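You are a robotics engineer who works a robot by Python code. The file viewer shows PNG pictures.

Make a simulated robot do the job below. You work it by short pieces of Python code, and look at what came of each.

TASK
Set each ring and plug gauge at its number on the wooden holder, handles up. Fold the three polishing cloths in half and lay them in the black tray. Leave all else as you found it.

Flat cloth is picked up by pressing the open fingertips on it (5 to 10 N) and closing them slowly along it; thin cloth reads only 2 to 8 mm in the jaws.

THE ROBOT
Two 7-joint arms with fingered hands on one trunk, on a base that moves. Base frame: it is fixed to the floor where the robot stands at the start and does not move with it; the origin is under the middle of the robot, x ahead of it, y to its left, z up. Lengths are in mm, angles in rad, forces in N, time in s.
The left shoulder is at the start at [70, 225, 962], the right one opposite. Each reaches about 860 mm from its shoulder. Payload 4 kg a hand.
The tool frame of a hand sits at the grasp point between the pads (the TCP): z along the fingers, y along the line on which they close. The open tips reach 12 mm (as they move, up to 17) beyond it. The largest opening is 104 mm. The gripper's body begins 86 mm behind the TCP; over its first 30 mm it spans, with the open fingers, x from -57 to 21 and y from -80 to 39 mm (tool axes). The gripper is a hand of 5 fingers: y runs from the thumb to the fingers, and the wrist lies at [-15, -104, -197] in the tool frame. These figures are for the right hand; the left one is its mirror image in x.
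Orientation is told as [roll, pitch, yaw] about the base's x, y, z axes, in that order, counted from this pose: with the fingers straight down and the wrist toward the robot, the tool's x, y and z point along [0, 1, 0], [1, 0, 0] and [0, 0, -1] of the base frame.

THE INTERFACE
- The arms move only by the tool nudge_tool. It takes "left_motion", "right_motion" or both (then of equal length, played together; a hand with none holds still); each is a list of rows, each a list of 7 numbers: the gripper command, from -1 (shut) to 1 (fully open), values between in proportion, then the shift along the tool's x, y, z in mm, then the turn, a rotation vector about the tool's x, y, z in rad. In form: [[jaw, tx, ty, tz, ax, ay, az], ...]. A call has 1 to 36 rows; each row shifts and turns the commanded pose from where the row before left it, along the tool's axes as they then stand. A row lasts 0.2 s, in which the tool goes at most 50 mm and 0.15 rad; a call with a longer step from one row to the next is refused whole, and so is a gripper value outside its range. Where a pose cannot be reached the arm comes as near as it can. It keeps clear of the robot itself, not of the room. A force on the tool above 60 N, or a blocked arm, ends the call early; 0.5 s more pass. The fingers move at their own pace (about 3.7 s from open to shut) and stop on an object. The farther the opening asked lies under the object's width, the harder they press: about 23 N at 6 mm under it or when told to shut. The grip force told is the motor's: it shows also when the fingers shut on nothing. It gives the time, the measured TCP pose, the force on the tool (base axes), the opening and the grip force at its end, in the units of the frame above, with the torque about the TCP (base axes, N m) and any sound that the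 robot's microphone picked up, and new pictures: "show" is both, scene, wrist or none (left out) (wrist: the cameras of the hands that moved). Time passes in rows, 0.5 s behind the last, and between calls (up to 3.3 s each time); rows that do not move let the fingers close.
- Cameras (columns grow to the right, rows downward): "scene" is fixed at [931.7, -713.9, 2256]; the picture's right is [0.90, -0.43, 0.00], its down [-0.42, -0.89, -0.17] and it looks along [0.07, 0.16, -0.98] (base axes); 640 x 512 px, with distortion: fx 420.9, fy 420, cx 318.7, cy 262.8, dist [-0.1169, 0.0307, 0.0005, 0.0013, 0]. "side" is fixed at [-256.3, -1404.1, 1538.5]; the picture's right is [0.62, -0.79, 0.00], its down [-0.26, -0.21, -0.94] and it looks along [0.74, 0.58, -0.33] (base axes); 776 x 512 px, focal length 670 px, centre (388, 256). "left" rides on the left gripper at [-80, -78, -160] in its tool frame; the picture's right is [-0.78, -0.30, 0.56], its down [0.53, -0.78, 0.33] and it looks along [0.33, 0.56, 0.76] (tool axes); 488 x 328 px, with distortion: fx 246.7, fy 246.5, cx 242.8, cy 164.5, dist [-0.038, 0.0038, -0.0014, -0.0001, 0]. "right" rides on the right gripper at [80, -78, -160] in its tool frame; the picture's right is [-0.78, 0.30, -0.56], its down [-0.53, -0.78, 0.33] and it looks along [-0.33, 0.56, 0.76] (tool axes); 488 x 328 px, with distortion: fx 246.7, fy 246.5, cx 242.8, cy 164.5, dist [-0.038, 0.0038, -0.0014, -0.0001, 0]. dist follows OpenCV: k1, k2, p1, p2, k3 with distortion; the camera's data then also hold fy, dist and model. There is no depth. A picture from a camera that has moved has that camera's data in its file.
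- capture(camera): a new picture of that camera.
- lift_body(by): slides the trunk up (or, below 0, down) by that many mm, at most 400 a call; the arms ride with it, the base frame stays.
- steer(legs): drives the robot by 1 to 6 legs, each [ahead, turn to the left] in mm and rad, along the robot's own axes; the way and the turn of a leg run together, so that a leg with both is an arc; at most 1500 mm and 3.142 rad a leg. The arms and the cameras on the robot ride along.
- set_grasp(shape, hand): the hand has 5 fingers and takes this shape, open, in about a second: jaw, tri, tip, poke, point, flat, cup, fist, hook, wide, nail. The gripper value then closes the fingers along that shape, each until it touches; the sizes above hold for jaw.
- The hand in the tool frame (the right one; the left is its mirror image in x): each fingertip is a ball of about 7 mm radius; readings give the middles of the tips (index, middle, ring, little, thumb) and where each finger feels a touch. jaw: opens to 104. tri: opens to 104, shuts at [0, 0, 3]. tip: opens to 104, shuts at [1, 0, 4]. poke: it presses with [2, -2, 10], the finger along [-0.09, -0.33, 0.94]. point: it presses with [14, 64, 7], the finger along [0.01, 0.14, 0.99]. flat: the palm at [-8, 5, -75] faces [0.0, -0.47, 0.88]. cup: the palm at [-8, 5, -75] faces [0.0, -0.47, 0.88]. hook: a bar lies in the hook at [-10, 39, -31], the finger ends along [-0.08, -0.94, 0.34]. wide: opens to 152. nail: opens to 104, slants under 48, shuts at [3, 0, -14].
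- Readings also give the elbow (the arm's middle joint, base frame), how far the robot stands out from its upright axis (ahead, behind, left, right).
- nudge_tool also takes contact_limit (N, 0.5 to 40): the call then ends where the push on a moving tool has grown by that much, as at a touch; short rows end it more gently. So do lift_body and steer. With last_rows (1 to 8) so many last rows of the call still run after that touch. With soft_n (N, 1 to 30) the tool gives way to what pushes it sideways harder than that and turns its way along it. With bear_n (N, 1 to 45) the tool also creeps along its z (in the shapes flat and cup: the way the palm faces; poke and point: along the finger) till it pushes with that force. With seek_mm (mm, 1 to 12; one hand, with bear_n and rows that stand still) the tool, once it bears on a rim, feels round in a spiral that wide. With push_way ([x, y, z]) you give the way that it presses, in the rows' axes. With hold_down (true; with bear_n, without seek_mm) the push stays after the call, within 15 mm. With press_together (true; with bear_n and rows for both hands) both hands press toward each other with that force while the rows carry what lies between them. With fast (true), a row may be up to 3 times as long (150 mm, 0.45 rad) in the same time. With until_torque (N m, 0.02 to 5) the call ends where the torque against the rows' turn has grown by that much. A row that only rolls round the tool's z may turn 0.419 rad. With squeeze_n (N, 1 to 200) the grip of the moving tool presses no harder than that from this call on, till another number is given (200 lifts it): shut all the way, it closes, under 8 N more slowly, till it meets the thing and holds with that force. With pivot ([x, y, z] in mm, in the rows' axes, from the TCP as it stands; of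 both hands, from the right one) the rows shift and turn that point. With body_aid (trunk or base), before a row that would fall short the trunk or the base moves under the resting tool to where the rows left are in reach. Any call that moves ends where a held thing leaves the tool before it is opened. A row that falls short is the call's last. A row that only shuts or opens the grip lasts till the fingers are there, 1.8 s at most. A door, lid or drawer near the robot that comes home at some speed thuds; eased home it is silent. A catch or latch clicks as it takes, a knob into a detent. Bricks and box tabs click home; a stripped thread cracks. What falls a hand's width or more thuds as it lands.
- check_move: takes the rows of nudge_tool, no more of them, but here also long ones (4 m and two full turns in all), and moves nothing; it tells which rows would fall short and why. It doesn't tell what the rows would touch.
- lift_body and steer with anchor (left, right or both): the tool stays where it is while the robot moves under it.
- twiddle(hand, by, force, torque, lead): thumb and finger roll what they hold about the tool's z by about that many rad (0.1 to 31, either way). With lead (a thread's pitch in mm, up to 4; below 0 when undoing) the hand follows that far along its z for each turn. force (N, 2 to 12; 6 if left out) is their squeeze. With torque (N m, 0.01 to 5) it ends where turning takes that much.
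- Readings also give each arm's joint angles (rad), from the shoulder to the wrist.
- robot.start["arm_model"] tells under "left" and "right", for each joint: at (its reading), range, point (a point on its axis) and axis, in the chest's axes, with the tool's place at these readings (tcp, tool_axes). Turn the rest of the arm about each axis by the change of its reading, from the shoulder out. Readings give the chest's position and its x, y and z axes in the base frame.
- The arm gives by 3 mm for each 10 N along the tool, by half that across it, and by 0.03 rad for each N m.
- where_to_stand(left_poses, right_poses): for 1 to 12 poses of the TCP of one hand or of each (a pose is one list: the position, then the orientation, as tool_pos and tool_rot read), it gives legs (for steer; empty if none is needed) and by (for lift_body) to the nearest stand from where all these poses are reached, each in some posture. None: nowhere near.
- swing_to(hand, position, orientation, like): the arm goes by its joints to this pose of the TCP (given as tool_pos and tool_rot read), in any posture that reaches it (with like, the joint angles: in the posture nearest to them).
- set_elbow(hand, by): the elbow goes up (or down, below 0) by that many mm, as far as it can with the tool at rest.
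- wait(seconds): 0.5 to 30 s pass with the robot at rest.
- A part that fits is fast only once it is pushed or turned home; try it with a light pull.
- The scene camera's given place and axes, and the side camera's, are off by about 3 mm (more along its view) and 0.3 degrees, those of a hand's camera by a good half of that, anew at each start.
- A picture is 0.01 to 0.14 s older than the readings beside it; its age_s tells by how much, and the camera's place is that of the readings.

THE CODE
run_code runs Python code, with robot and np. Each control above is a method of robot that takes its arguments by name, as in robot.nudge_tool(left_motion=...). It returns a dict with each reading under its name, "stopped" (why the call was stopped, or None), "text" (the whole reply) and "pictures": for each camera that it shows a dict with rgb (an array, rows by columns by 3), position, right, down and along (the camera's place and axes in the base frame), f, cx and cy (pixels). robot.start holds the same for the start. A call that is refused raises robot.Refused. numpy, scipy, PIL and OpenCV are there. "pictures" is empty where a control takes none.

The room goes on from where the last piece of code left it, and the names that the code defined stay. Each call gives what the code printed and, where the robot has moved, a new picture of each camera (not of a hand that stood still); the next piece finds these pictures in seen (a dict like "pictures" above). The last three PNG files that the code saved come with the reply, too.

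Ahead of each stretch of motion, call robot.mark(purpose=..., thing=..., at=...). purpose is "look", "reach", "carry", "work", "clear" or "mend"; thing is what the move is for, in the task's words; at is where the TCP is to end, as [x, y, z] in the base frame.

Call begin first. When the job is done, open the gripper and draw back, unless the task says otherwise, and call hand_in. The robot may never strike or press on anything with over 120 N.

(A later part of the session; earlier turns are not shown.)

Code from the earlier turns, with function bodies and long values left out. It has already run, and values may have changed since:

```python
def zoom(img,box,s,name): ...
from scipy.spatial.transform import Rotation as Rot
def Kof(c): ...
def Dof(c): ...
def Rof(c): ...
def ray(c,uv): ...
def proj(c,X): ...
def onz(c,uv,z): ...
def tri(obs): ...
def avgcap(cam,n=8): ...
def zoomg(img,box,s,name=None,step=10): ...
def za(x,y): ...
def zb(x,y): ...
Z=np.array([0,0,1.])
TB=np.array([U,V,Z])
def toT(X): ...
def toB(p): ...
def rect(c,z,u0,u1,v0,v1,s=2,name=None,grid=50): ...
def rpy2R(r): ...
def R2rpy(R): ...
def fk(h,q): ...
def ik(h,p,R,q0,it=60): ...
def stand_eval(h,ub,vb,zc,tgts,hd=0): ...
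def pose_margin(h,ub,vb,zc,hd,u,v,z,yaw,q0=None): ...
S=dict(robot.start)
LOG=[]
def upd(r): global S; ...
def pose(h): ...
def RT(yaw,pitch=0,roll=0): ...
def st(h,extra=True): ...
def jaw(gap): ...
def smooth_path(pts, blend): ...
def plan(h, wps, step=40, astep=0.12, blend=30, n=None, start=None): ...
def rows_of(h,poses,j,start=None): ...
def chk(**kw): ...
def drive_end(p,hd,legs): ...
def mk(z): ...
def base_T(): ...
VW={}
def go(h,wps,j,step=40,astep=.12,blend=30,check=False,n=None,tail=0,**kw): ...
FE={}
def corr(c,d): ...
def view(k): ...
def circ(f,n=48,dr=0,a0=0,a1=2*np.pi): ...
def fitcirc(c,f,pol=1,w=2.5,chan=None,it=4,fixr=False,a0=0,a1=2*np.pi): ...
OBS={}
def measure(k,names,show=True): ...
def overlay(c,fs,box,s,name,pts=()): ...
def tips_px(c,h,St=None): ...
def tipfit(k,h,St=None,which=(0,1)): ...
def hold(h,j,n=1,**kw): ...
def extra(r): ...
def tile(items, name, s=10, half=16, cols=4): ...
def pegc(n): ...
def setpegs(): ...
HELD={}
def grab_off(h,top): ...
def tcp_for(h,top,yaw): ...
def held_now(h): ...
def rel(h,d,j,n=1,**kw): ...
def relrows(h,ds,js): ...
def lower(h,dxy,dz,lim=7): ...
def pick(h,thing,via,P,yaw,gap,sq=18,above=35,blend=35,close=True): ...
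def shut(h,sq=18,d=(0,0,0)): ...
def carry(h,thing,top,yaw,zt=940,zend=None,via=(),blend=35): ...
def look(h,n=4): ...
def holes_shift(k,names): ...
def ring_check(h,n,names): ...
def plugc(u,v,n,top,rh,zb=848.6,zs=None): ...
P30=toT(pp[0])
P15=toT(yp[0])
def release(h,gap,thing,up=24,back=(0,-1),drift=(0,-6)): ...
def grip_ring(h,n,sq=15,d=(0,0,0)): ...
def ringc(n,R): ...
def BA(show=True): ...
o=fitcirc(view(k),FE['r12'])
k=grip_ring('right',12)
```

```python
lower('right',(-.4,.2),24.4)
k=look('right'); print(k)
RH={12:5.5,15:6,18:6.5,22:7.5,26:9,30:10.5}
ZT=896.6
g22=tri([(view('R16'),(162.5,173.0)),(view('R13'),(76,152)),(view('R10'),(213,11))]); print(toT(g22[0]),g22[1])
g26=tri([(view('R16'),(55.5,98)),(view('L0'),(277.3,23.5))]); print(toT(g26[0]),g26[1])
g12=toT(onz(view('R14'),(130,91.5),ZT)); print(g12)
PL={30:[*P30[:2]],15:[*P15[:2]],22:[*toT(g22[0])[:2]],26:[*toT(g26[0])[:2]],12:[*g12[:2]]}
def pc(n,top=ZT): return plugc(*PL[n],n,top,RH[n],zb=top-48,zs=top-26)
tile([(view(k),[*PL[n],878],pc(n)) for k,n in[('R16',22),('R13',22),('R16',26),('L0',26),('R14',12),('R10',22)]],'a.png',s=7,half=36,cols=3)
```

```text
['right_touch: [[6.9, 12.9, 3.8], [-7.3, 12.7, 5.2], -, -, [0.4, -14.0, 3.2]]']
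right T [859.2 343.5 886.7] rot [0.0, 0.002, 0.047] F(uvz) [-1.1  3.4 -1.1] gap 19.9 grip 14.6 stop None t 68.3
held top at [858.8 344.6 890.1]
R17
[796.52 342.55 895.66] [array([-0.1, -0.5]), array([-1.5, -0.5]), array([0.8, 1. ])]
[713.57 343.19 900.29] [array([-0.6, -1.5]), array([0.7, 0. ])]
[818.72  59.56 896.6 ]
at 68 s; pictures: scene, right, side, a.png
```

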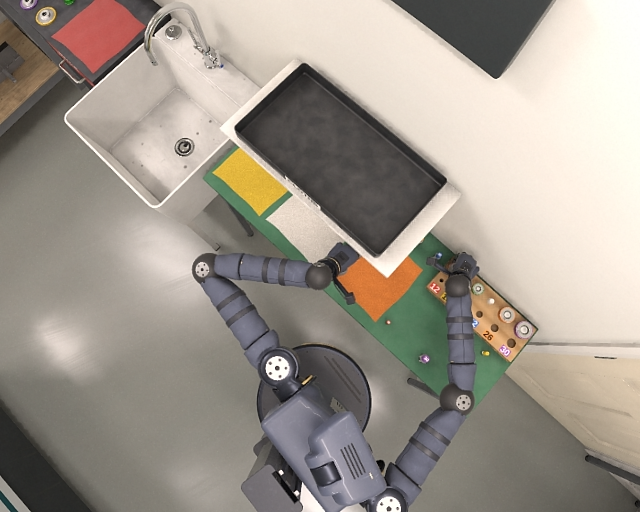

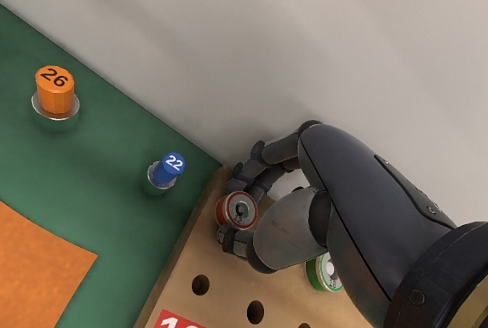

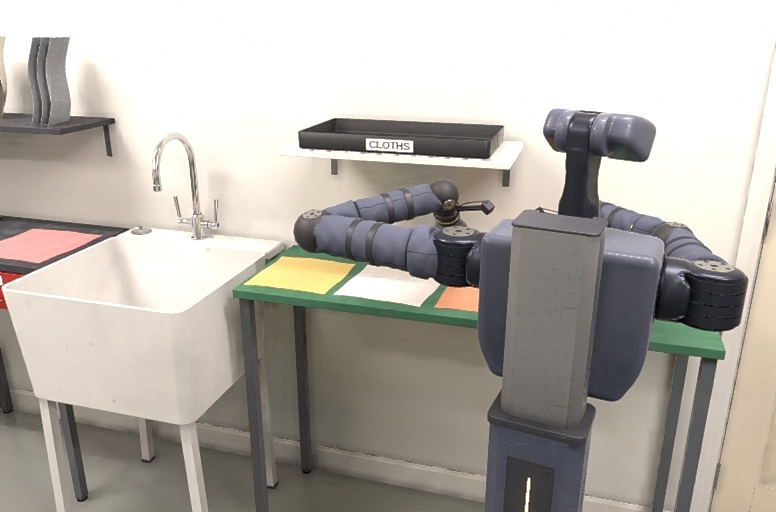

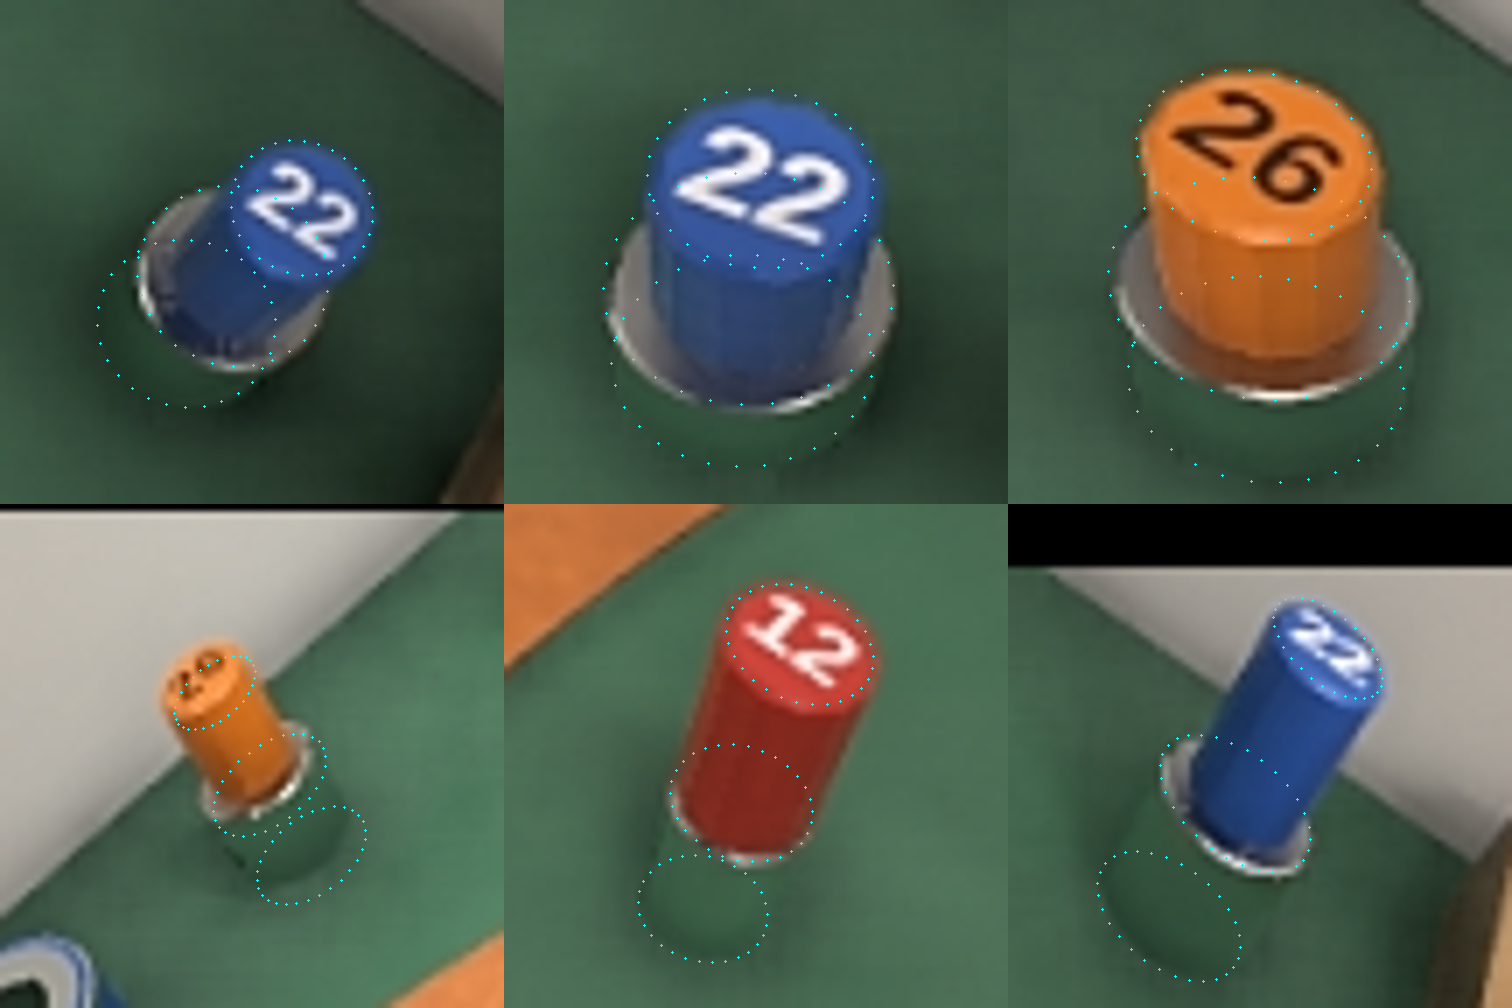

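```python
CH={12:[1,0,0],15:[.8,.2,0],18:[-.3,1,-.2],22:[-.2,0,1],26:[1,0,0],30:[.5,0,.5]}
def topfit(k,n,cen=None,w=2.5):
    cen=FE[f'g{n}'][:3] if cen is None else cen
    return fitcirc(view(k),[*cen,RH[n]],pol=-1,chan=CH[n],w=w)
for n in PL: FE[f'g{n}']=[*PL[n],ZT,RH[n]]
for n,ks in{30:['R1','R2','R7'],15:['R0','R4','R5'],22:['R10','R12','R13','R16','R17'],26:['R16','R17'],12:['R14','R15']}.items():
    for k in ks:
        o=topfit(k,n)
        if o is None: print(n,k,None); continue
        print(n,k,o[0].round(2),o[1],round(o[2],2))
        if o[1]>=40 and o[2]<.3: OBS[k,f'g{n}']=(proj(view(k),toB(o[0][:3])),0)
o=fitcirc(view('L0'),[*toT(onz(view('L0'),(277.3,23.5),ZT)),9],pol=-1,chan=CH[26]); print(o); OBS['L0','g26']=(proj(view('L0'),toB(o[0][:3])),0)
VW['L0']['S']=[l for l in LOG if l.get('time')==17.3][0]
tipfit('L0','left',VW['L0']['S']) if False else None
BA(); setpegs()
```

```text
30 R1 [985.7   53.65 896.6   10.43] 64 0.1
30 R2 [985.6   53.53 896.6   10.41] 64 0.13
30 R7 [985.07  53.1  896.6   10.41] 36 0.22
15 R0 [1121.14  201.92  896.6     5.86] 64 0.14
15 R4 [1121.45  201.65  896.6     5.9 ] 64 0.11
15 R5 [1121.49  201.8   896.6     5.92] 64 0.11
22 R10 [796.98 340.44 896.6    7.07] 48 0.17
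22 R12 [797.28 341.96 896.6    7.58] 51 0.1
22 R13 [797.19 341.67 896.6    7.65] 58 0.13
22 R16 [796.84 341.98 896.6    7.64] 64 0.08
22 R17 [797.06 341.66 896.6    7.67] 64 0.08
26 R16 [714.31 343.26 896.6    9.1 ] 57 0.1
26 R17 [714.42 342.97 896.6    9.12] 58 0.07
12 R14 [819.13  59.19 896.6    5.79] 60 0.11
12 R15 [818.97  59.41 896.6    5.9 ] 63 0.11
(array([713.08, 347.68, 896.6 ,   7.73]), 54, 0.24080249922552976)
cost 8.8 n 270
right [-0.74 -0.42 -0.27] [ 1.2 -0.8 -0.8]
left [1.65 0.57 0.11] [ 0.7 -1.6 -1. ]
{'g12': [818.9, 59.3, 896.6], 'g15': [1121.3, 201.9, 896.7], 'g22': [796.9, 341.9, 896.1], 'g26': [714.2, 342.9, 896.8], 'g30': [985.3, 53.7, 896.6], 'h12': [859.3, 286.9, 873.3], 'h15': [910.5, 287.0, 873.3], 'h18': [965.7, 287.2, 873.3], 'h22': [1026.4, 287.4, 873.3], 'h26': [1094.0, 287.6, 873.3], 'h30': [1168.1, 287.8, 873.3], 'r12': [925.2, 52.8, 866.7], 'r15': [868.9, 194.4, 867.8], 'r18': [980.8, 119.9, 868.1], 'r22': [641.1, 339.6, 868.0], 'r26': [1152.4, 120.5, 868.0], 'r30': [1061.6, 52.3, 868.0]}
at 68 s; pictures: none, as the robot has not moved
```

```python
RH.update({12:5.9,15:6,18:6.3,22:7.7,26:9.1,30:10.5})
def plug_tcp(n,yaw,z=888.5):
    r=RH[n]+7; yo=(r-np.sqrt(r*r-81))/2-.5
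    p=np.array([*FE[f'g{n}'][:2],z]); return p-yo*np.array([-np.sin(yaw),np.cos(yaw),0])
def plug_look(h,n,yaw,names=()):
    k=look(h); o=topfit(k,n); print(k,o); 
    if o is not None: FE[f'g{n}'][:2]=list(o[0][:2])
    d=plug_tcp(n,yaw)-toT(pose(h)[0]); print('to go',d.round(2)); holes_shift(k,names); return d
release('right',34,'ring gauge 12')
pick('right','plug gauge 12',[((855,310,925),.05)],plug_tcp(12,.2),.2,32,above=28)
d=plug_look('right',12,.2)
```

```text
right T [859.1 336.4 910.4] rot [0.0, 0.002, 0.047] F(uvz) [ 0.3  1.  -0.2] gap 36.1 grip 0.0 stop None t 70.2
right T [820.3  57.9 888. ] rot [0.004, -0.003, 0.204] F(uvz) [-0.6 -0.7 -1.5] gap 33.9 grip 0.1 stop None t 72.8
[]
R18 (array([818.37,  58.29, 896.57,   5.13]), 45, 0.32843976307296696)
to go [-1.71 -0.86  0.5 ]
at 73 s; pictures: scene, right, side
```

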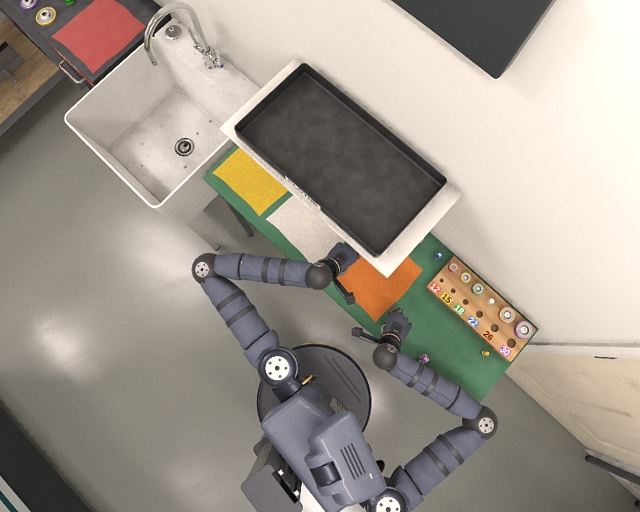

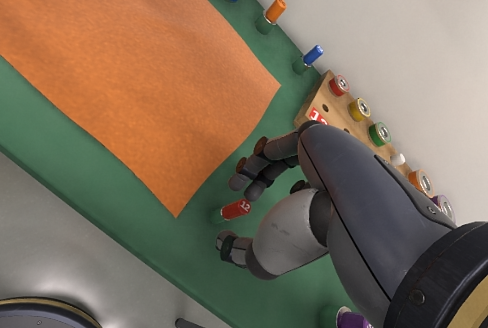

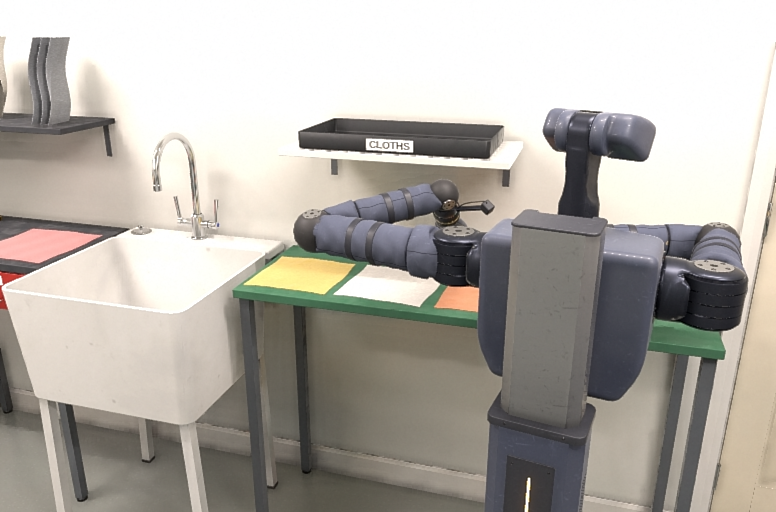

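```python
FE['g12'][:2]=[818.9,59.3]
def pcs(n,top): return plugc(top[0],top[1],n,top[2],RH[n],zb=top[2]-47,zs=top[2]-26)
overlay(view('R18'),pcs(12,FE['g12']),(195,170,285,260),12,'a.png',tips_px(view('R18'),'right'))
print(S['right_fingertips'],plug_tcp(12,.2)-toT(pose('right')[0]))
```

```text
[[9.4, 23.3, 4.5], [-8.8, 22.9, 4.1], [-24.8, -6.8, -55.1], [-36.4, -8.3, -62.4], [0.4, -24.1, 1.9]] [-1.18  0.15  0.5 ]
at 73 s; pictures: a.png
```

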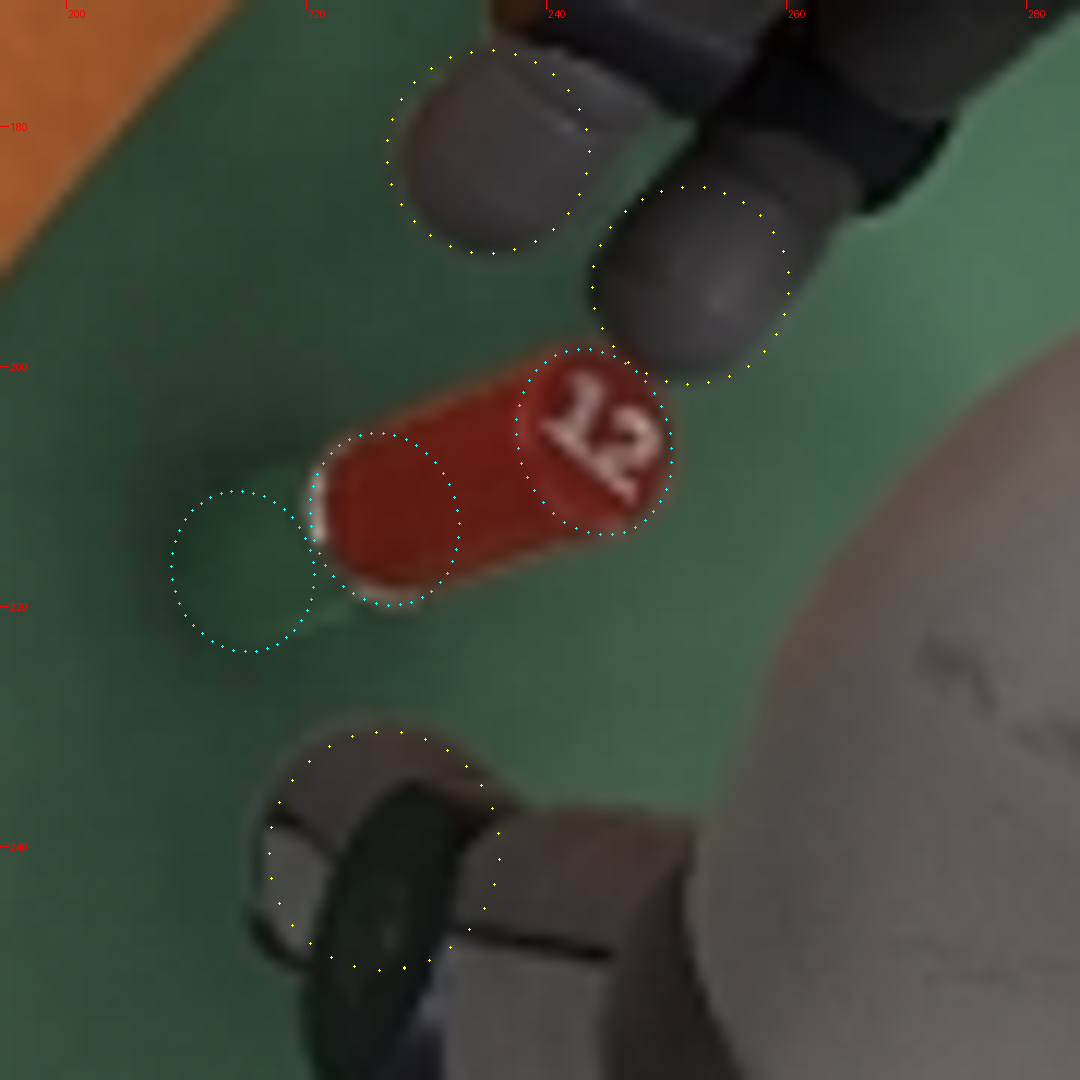

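```python
shut('right',8,(-1.2,.15,.3)); print(S['right_fingertips'])
k=look('right')
overlay(view(k),pcs(12,FE['g12']),(195,170,285,260),12,'a.png')
```

```text
right T [819.   58.2 887.7] rot [0.004, -0.002, 0.204] F(uvz) [-0.9  0.1 -0.9] gap 3.6 grip 7.7 stop None t 75.3
   q [1.545, 0.075, -1.599, 1.997, 0.887, -1.55, 1.578] elbow [1164.   -1. 1091.] chest [ 874. -361. 1100.]
['right_touch: [[5.5, 4.1, 4.1], [-3.7, 0.1, 2.8], -, -, [1.2, -5.0, 1.8]]']
[[9.0, 7.9, 4.8], [-8.6, 0.8, 2.7], [-25.1, -7.1, -60.3], [-34.5, -7.3, -66.2], [0.3, -10.7, 2.3]]
at 75 s; pictures: scene, right, side, a.png
```

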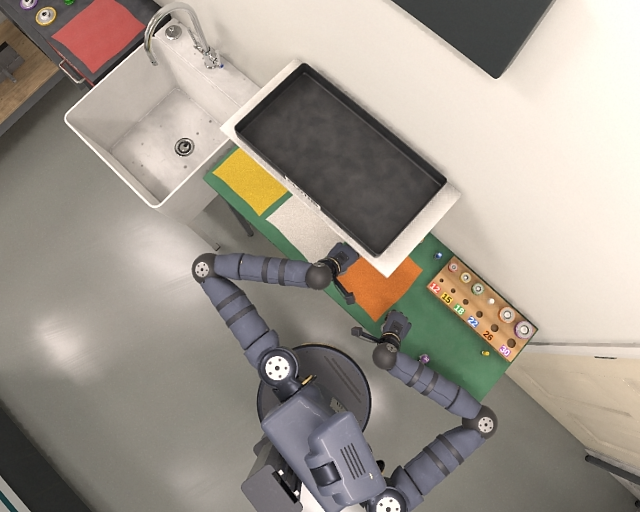

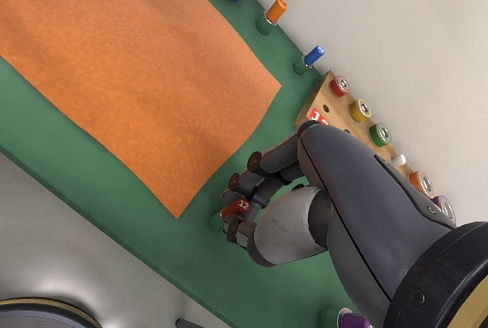

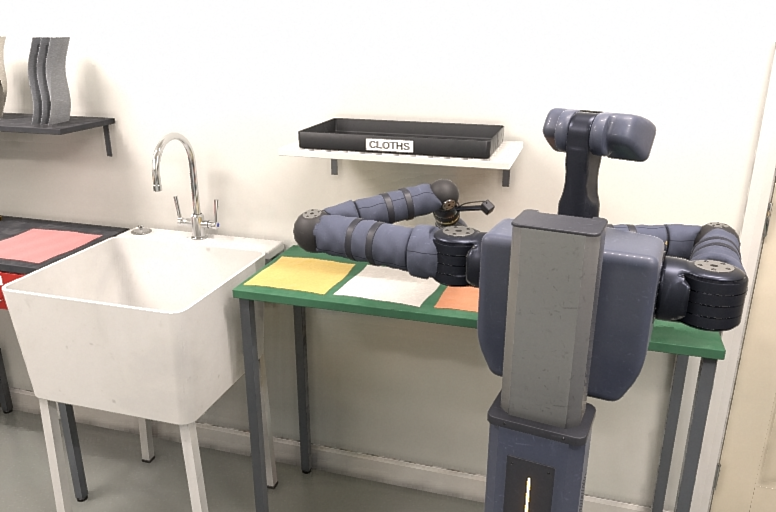

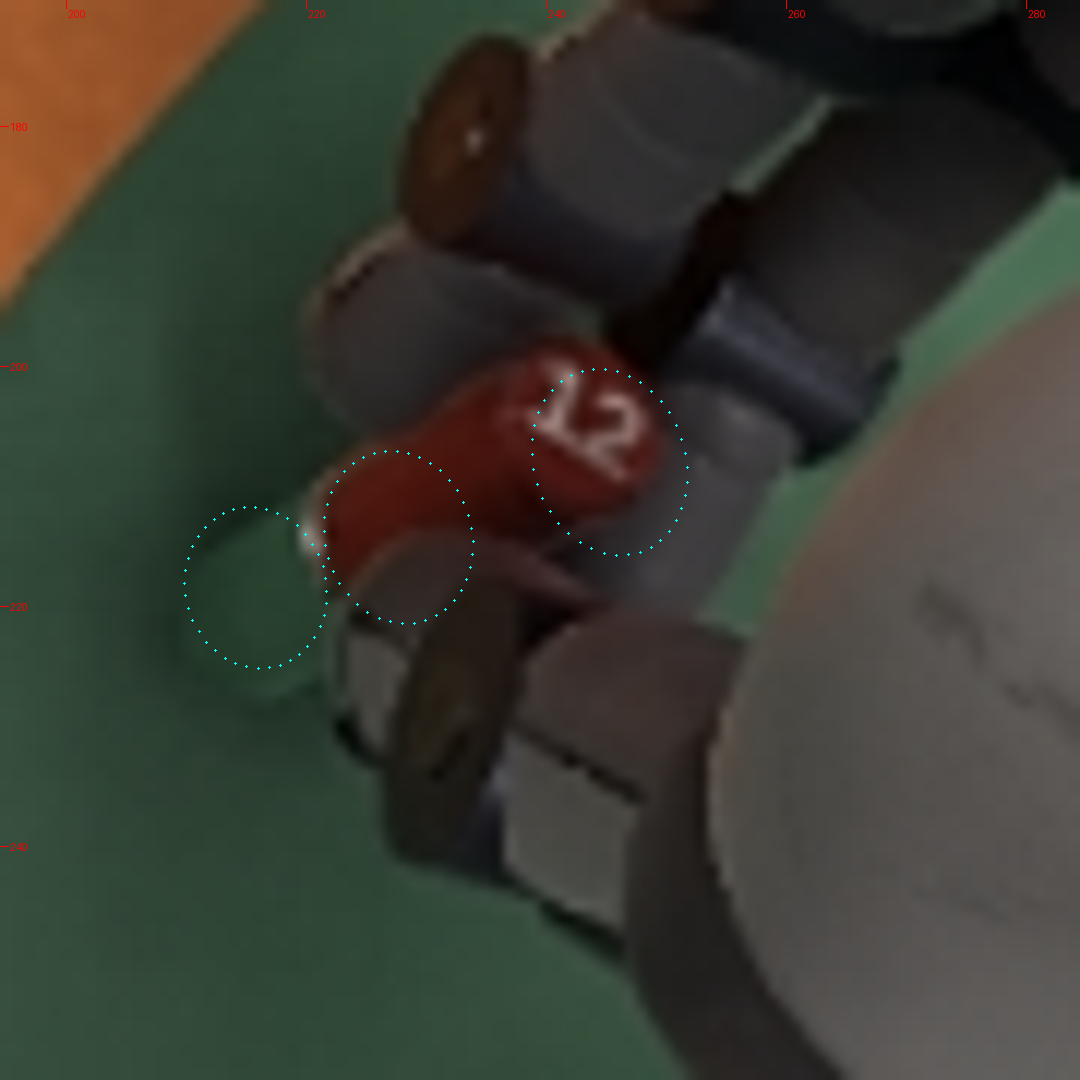

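```python
grab_off('right',[818.6,59.0,896.6])
carry('right','plug gauge 12',[*FE['h12'][:2],873.3+48+7],0.15,zt=932,zend=900)
k=look('right',8); print(k); sh=holes_shift(k,['h12','h15','h18']); hn=held_now('right'); print(hn,S['right_fingertips'])
overlay(view(k),pcs(12,hn)+[FE['h12']],(185,170,275,260),12,'a.png')
def enh(img,g=2.2): 
    return np.clip(255*(img/255.)**(1/1.3)*1.5,0,255).astype(np.uint8)
zoomg(enh(VW[k]['rgb']),(185,170,275,260),12,'b.png')
```

```text
held offset (tool) [ 0.23  0.9  -8.9 ]
right T [860.5 286.9 920.8] rot [0.002, 0.002, 0.152] F(uvz) [-1.8  1.6 -1. ] gap 1.2 grip 8.2 stop None t 77.4
   q [1.574, 0.009, -1.51, 1.166, 1.047, -1.213, 0.93] elbow [1142.    2. 1101.] chest [ 874. -361. 1098.]
['right_touch: [[6.1, 4.1, 4.5], [-4.2, 1.4, 2.8], -, -, [1.0, -5.2, 2.9]]']
R20
   h18 [-0.07 -0.11] 9.64 64 0.05
[860.1  287.76 929.7 ] [[10.4, 7.5, 4.4], [-9.5, 1.3, 2.9], [-25.0, -4.8, -66.9], [-37.3, -5.4, -71.0], [-1.1, -11.3, 2.9]]
at 77 s; pictures: scene, right, side, a.png, b.png
```

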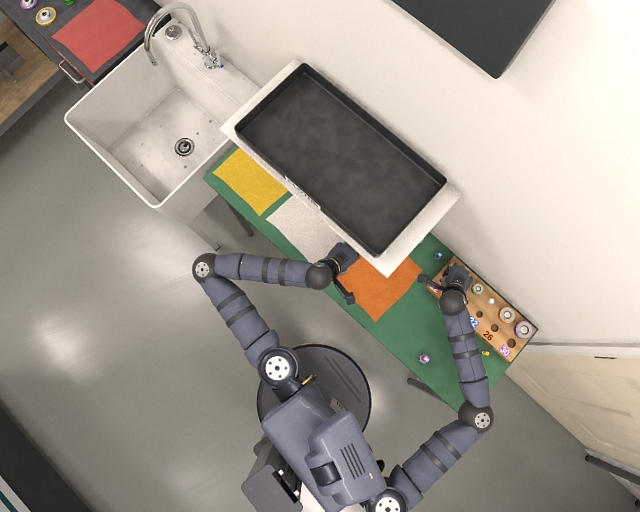

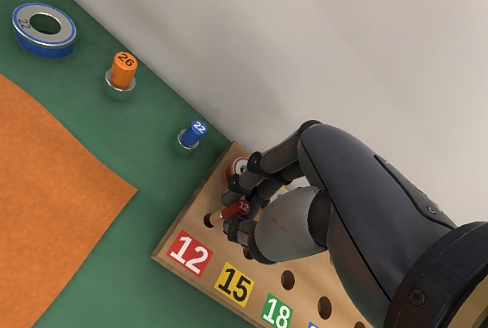

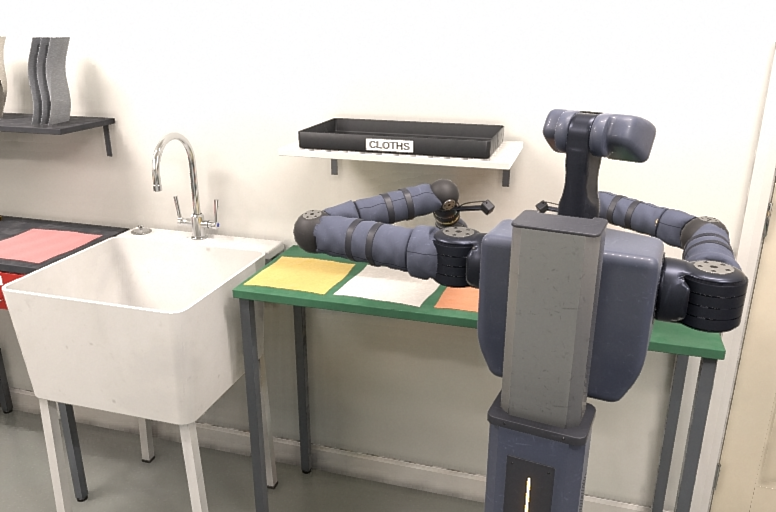

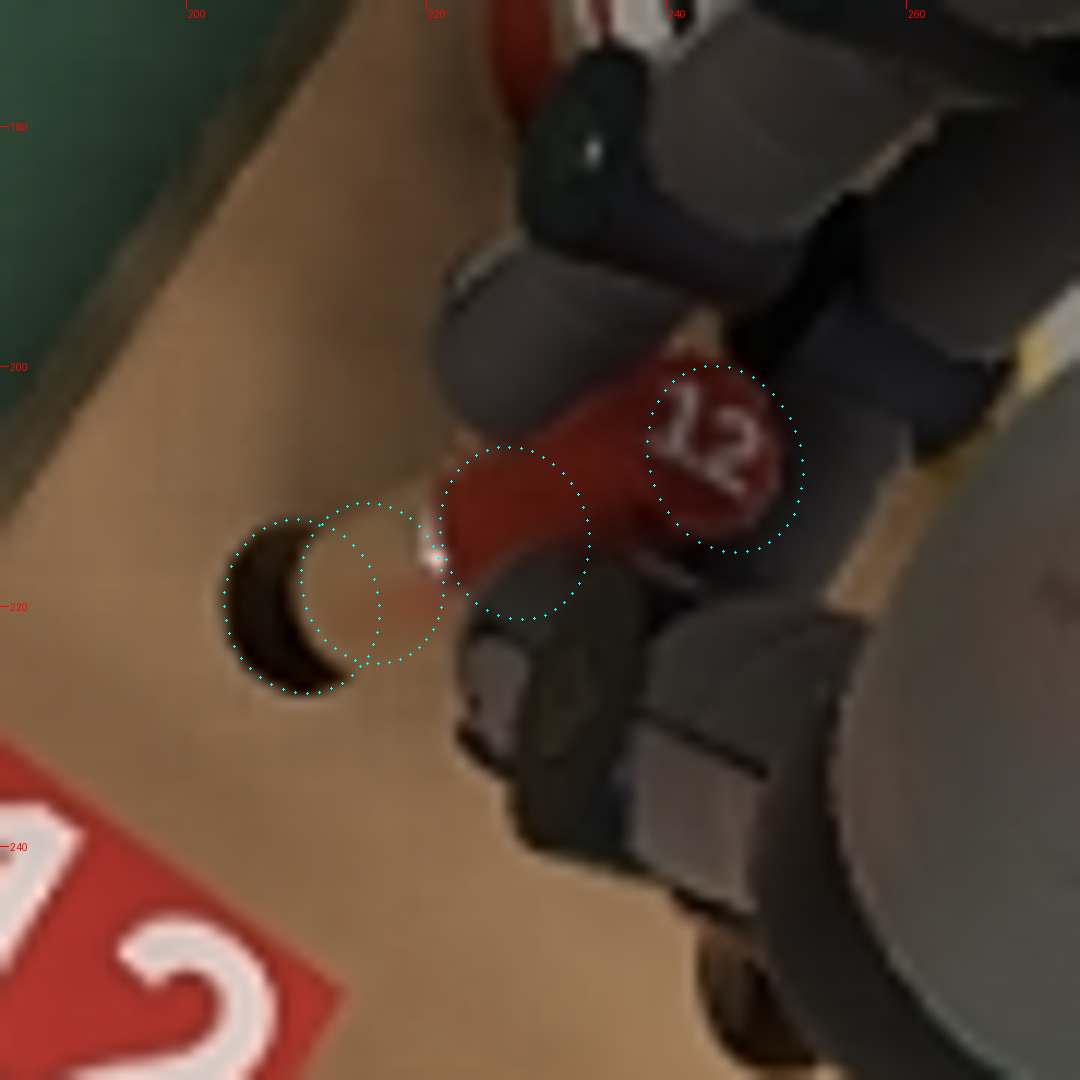

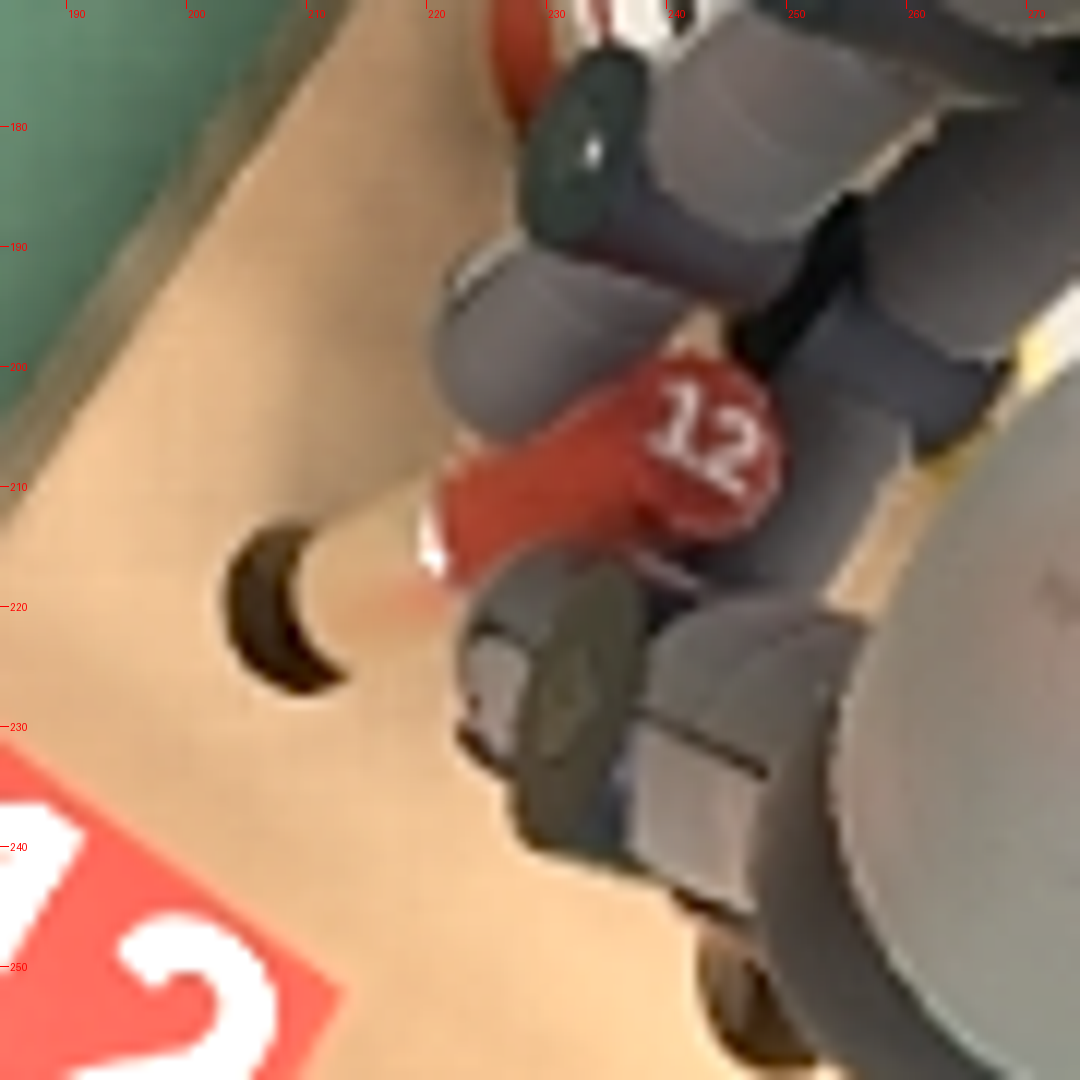

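```python
def axis_from(k,top,dtop,dbot):
    c=view(k); top=np.array(top,float); bot=top-[0,0,47]
    t=toT(onz(c,proj(c,toB(top))+dtop,top[2])); b_=toT(onz(c,proj(c,toB(bot))+dbot,bot[2])); a=(t-b_)/np.linalg.norm(t-b_)
    print('top',t.round(2),'foot',b_.round(2),'lean deg (u,v)',np.degrees(a[:2]).round(1)); return t,b_
def show_axis(k,n,t,b_,name,more=(),half=40,s=12):
    fs=[[*t,RH[n]],[*(t+(b_-t)*26/47),n/2],[*b_,n/2-.3]]+list(more); c=dict(view(k)); c['rgb']=enh(c['rgb'])
    x,y=proj(c,toB((t+b_)/2)).round().astype(int); overlay(c,fs,(x-half,y-half,x+half,y+half),s,name)
t,b_=axis_from('R20',hn,(-1.6,-1.2),(-.4,1.4))
show_axis('R20',12,t,b_,'a.png',[FE['h12']]); print(FE['h12'])
o=fitcirc(view('R20'),FE['h12'],fixr=True,a0=np.pi*.75,a1=np.pi*1.75); print(o)
```

```text
top [858.49 287.67 929.7 ] foot [860.44 286.46 882.7 ] lean deg (u,v) [-2.4  1.5]
[np.float64(859.3214652621057), np.float64(286.9103758771605), np.float64(873.255393674278), 6.65]
(array([859.27, 286.8 , 873.26,   6.65]), 63, 0.09074097663066549)
at 77 s; pictures: a.png
```

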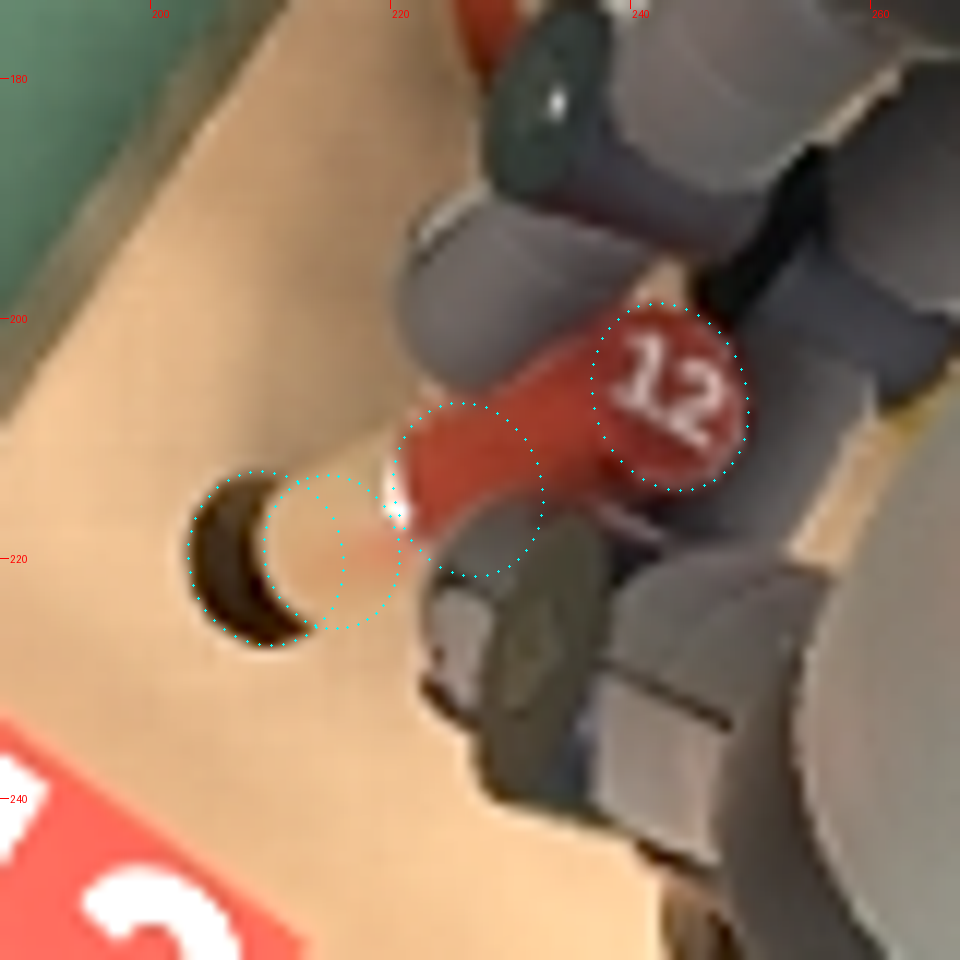

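```python
def insert(h,t,b_,hole,depth=17,lim=6):
    p,R=pose(h); a=(t-b_)/np.linalg.norm(t-b_); foot=b_-a*1.0
    aB=a@TB; w=np.cross(aB,Z); Q=Rot.from_rotvec(w/ (np.linalg.norm(w)+1e-12)*np.arcsin(np.linalg.norm(w))).as_matrix()
    zh=FE['h30'][2]; f1=toB([hole[0],hole[1],min(foot[2]-2,zh+5)])
    p1=f1+Q@(p-toB(foot)); R1=Q@R
    HELD[h]=R.T@(toB(t)-p)
    dz=f1[2]-(zh-depth); n=int(np.ceil(dz/5))
    ps=[(p1,R1)]+[(p1-Z*dz*(i+1)/n,R1) for i in range(n)]
    r=upd(robot.nudge_tool(**{h+'_motion':rows_of(h,ps,-1)},contact_limit=lim)); extra(r); st(h,False); print('top now',held_now(h).round(1),'depth',round(zh-(held_now(h)[2]-48),1))
insert('right',t,b_+[-.2,-.2,0],(859.3,286.85))
k=look('right'); c=dict(view(k)); c['rgb']=enh(c['rgb']); overlay(c,[[*held_now('right'),5.9],FE['h12']],(185,170,275,260),10,'a.png')
```

```text
['right_touch: [[6.1, 3.9, 3.8], [-4.6, 1.5, 4.1], -, -, [0.6, -5.3, 3.0]]']
right T [861.  285.9 895.5] rot [0.026, -0.037, 0.15] F(uvz) [-1.5  1.8  0. ] gap 1.3 grip 7.9 stop None t 79.0
top now [859.3 286.4 904.5] depth 16.8
at 79 s; pictures: scene, right, side, a.png
```

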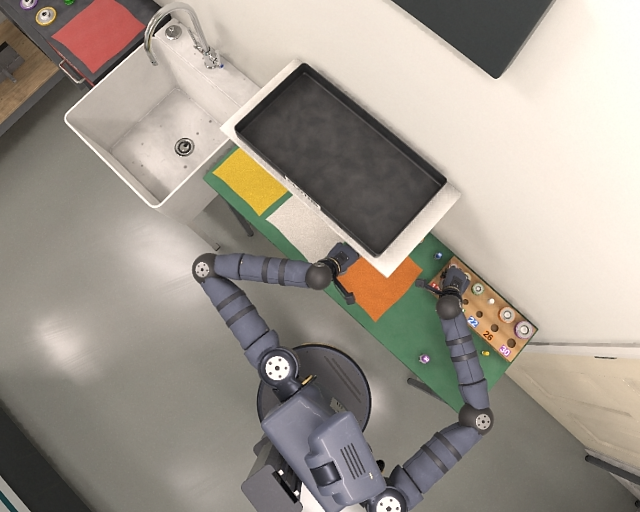

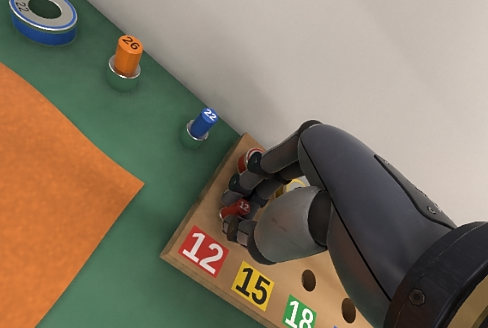

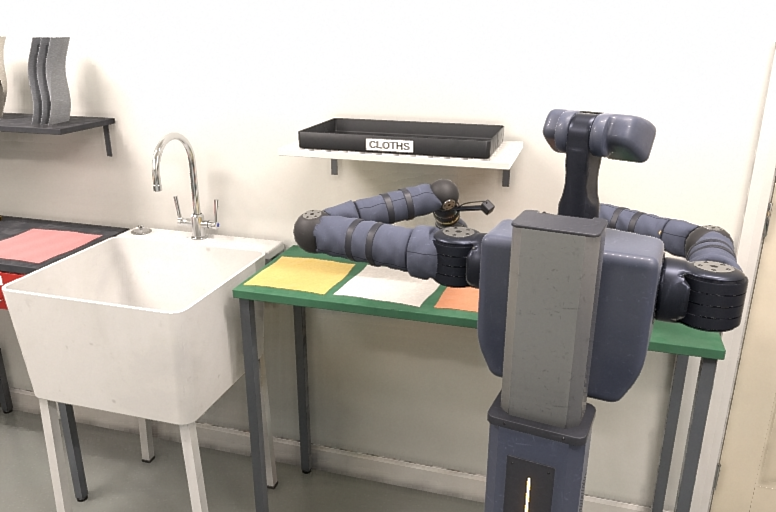

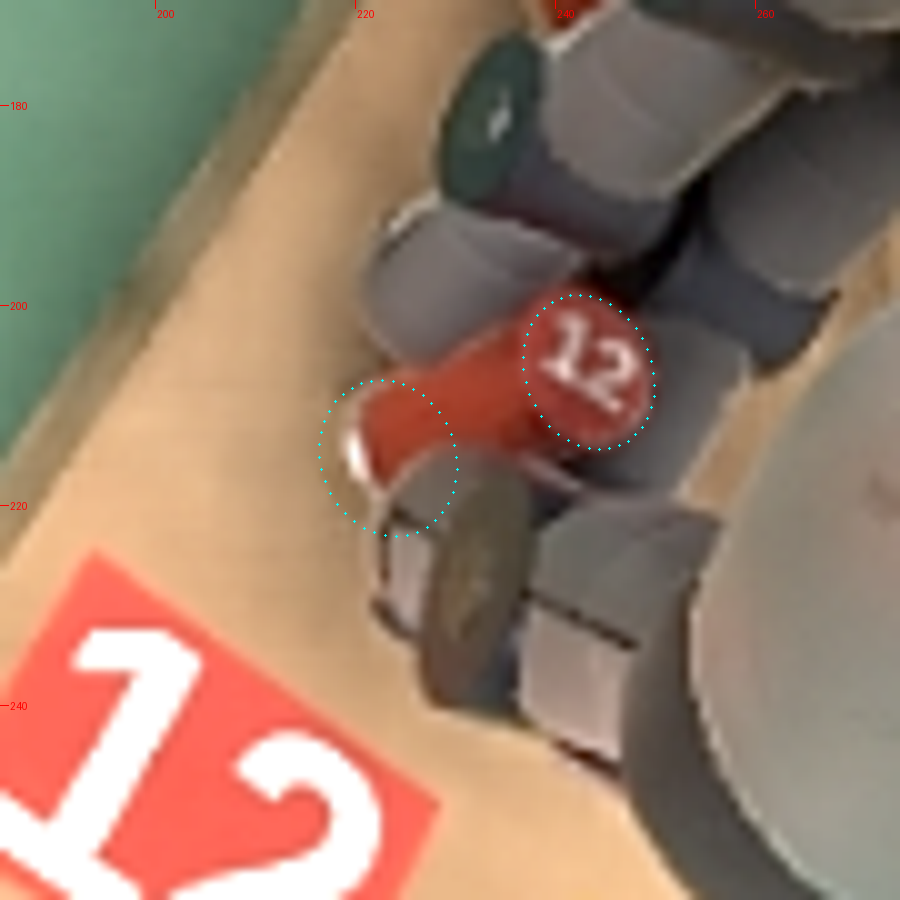

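```python
def hc(n,dd): f=FE[f'h{n}']; return [[f[0],f[1],f[2]-dd,n/2+.6]]
it=[]
for dd in(14,16,18):
    for k,n in(('R3',30),('R6',26),('R6',30)):
        c=dict(view(k)); c['rgb']=enh(enh(c['rgb'])); it.append((c,FE[f'h{n}'][:3],hc(n,dd)))
tile(it,'a.png',s=8,half=26,cols=3)
```

```text
at 79 s; pictures: a.png
```

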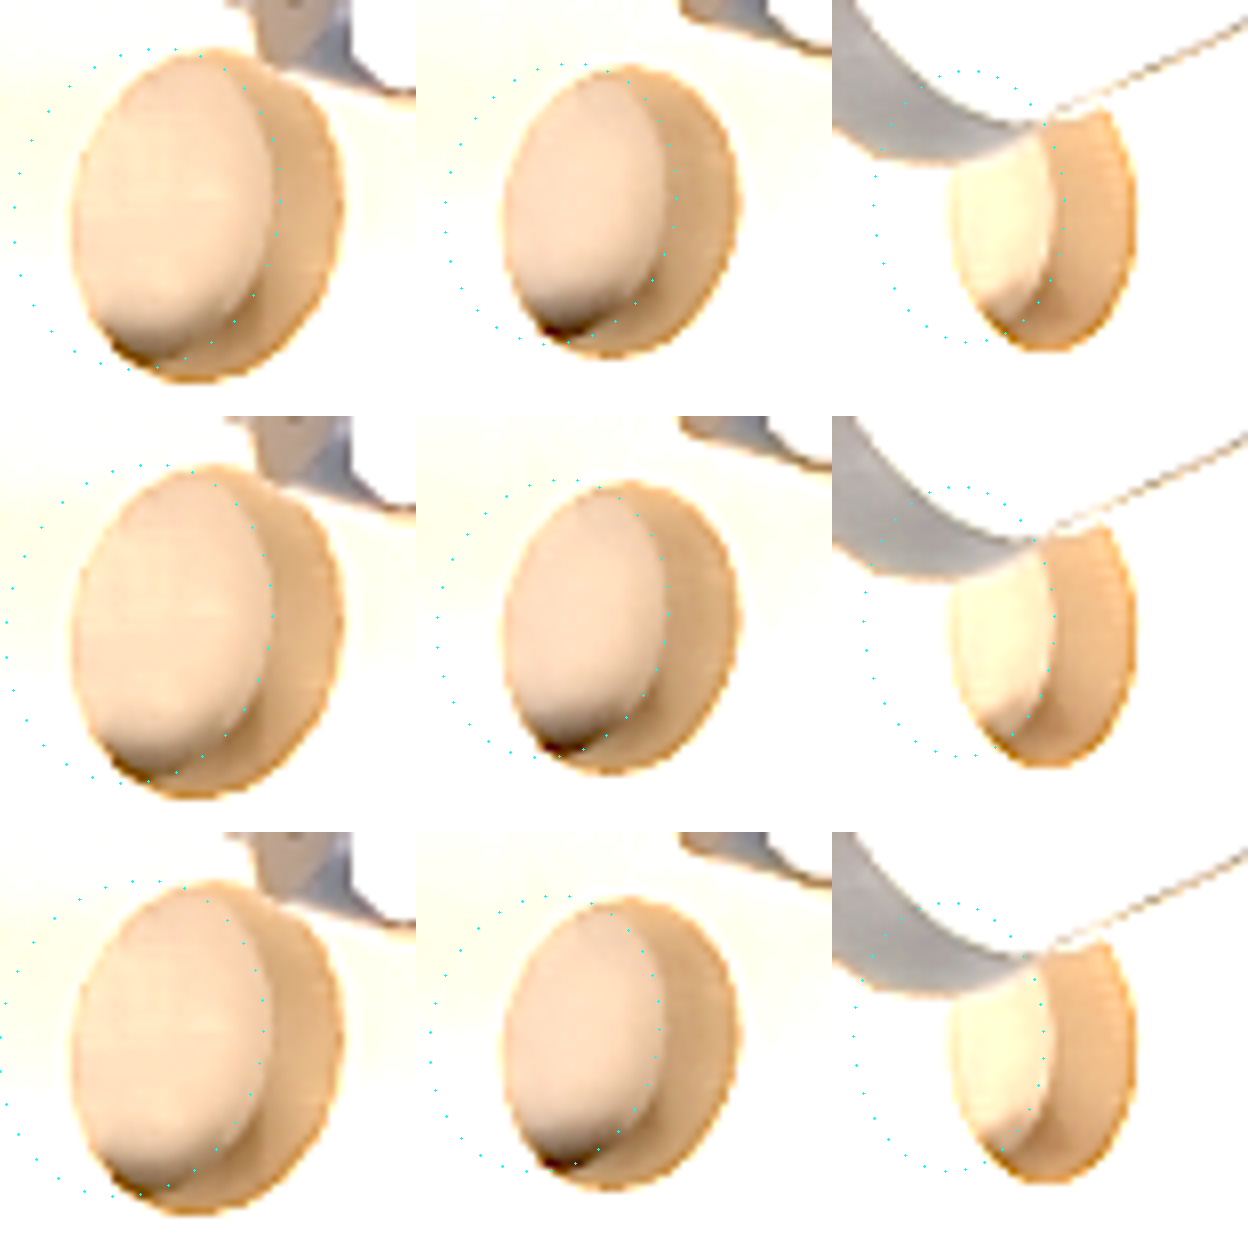

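```python
release('right',24,'plug gauge 12',up=28,back=(0,0),drift=(0,0))
pick('right','plug gauge 15',[((885,278,930),.15)],plug_tcp(15,.1),.1,30,above=28)
k=look('right'); n=15; print(k,topfit(k,n),plug_tcp(n,.1)-toT(pose('right')[0]))
show_axis(k,n,np.array(FE[f'g{n}'][:3]),np.array(FE[f'g{n}'][:3])-[0,0,47],'a.png')
```

```text
right T [860.3 285.5 922.7] rot [0.026, -0.037, 0.15] F(uvz) [-1.7 -0.2 -0.4] gap 24.3 grip 0.0 stop None t 81.0
right T [1121.7  200.8  888. ] rot [0.005, 0.002, 0.105] F(uvz) [-1.3  2.4 -1.2] gap 29.2 grip 0.0 stop None t 83.5
[]
R22 (array([1121.33,  201.73,  896.74,    5.89]), 51, 0.09600686885374543) [-0.24 -0.21  0.5 ]
at 84 s; pictures: scene, right, side, a.png
```

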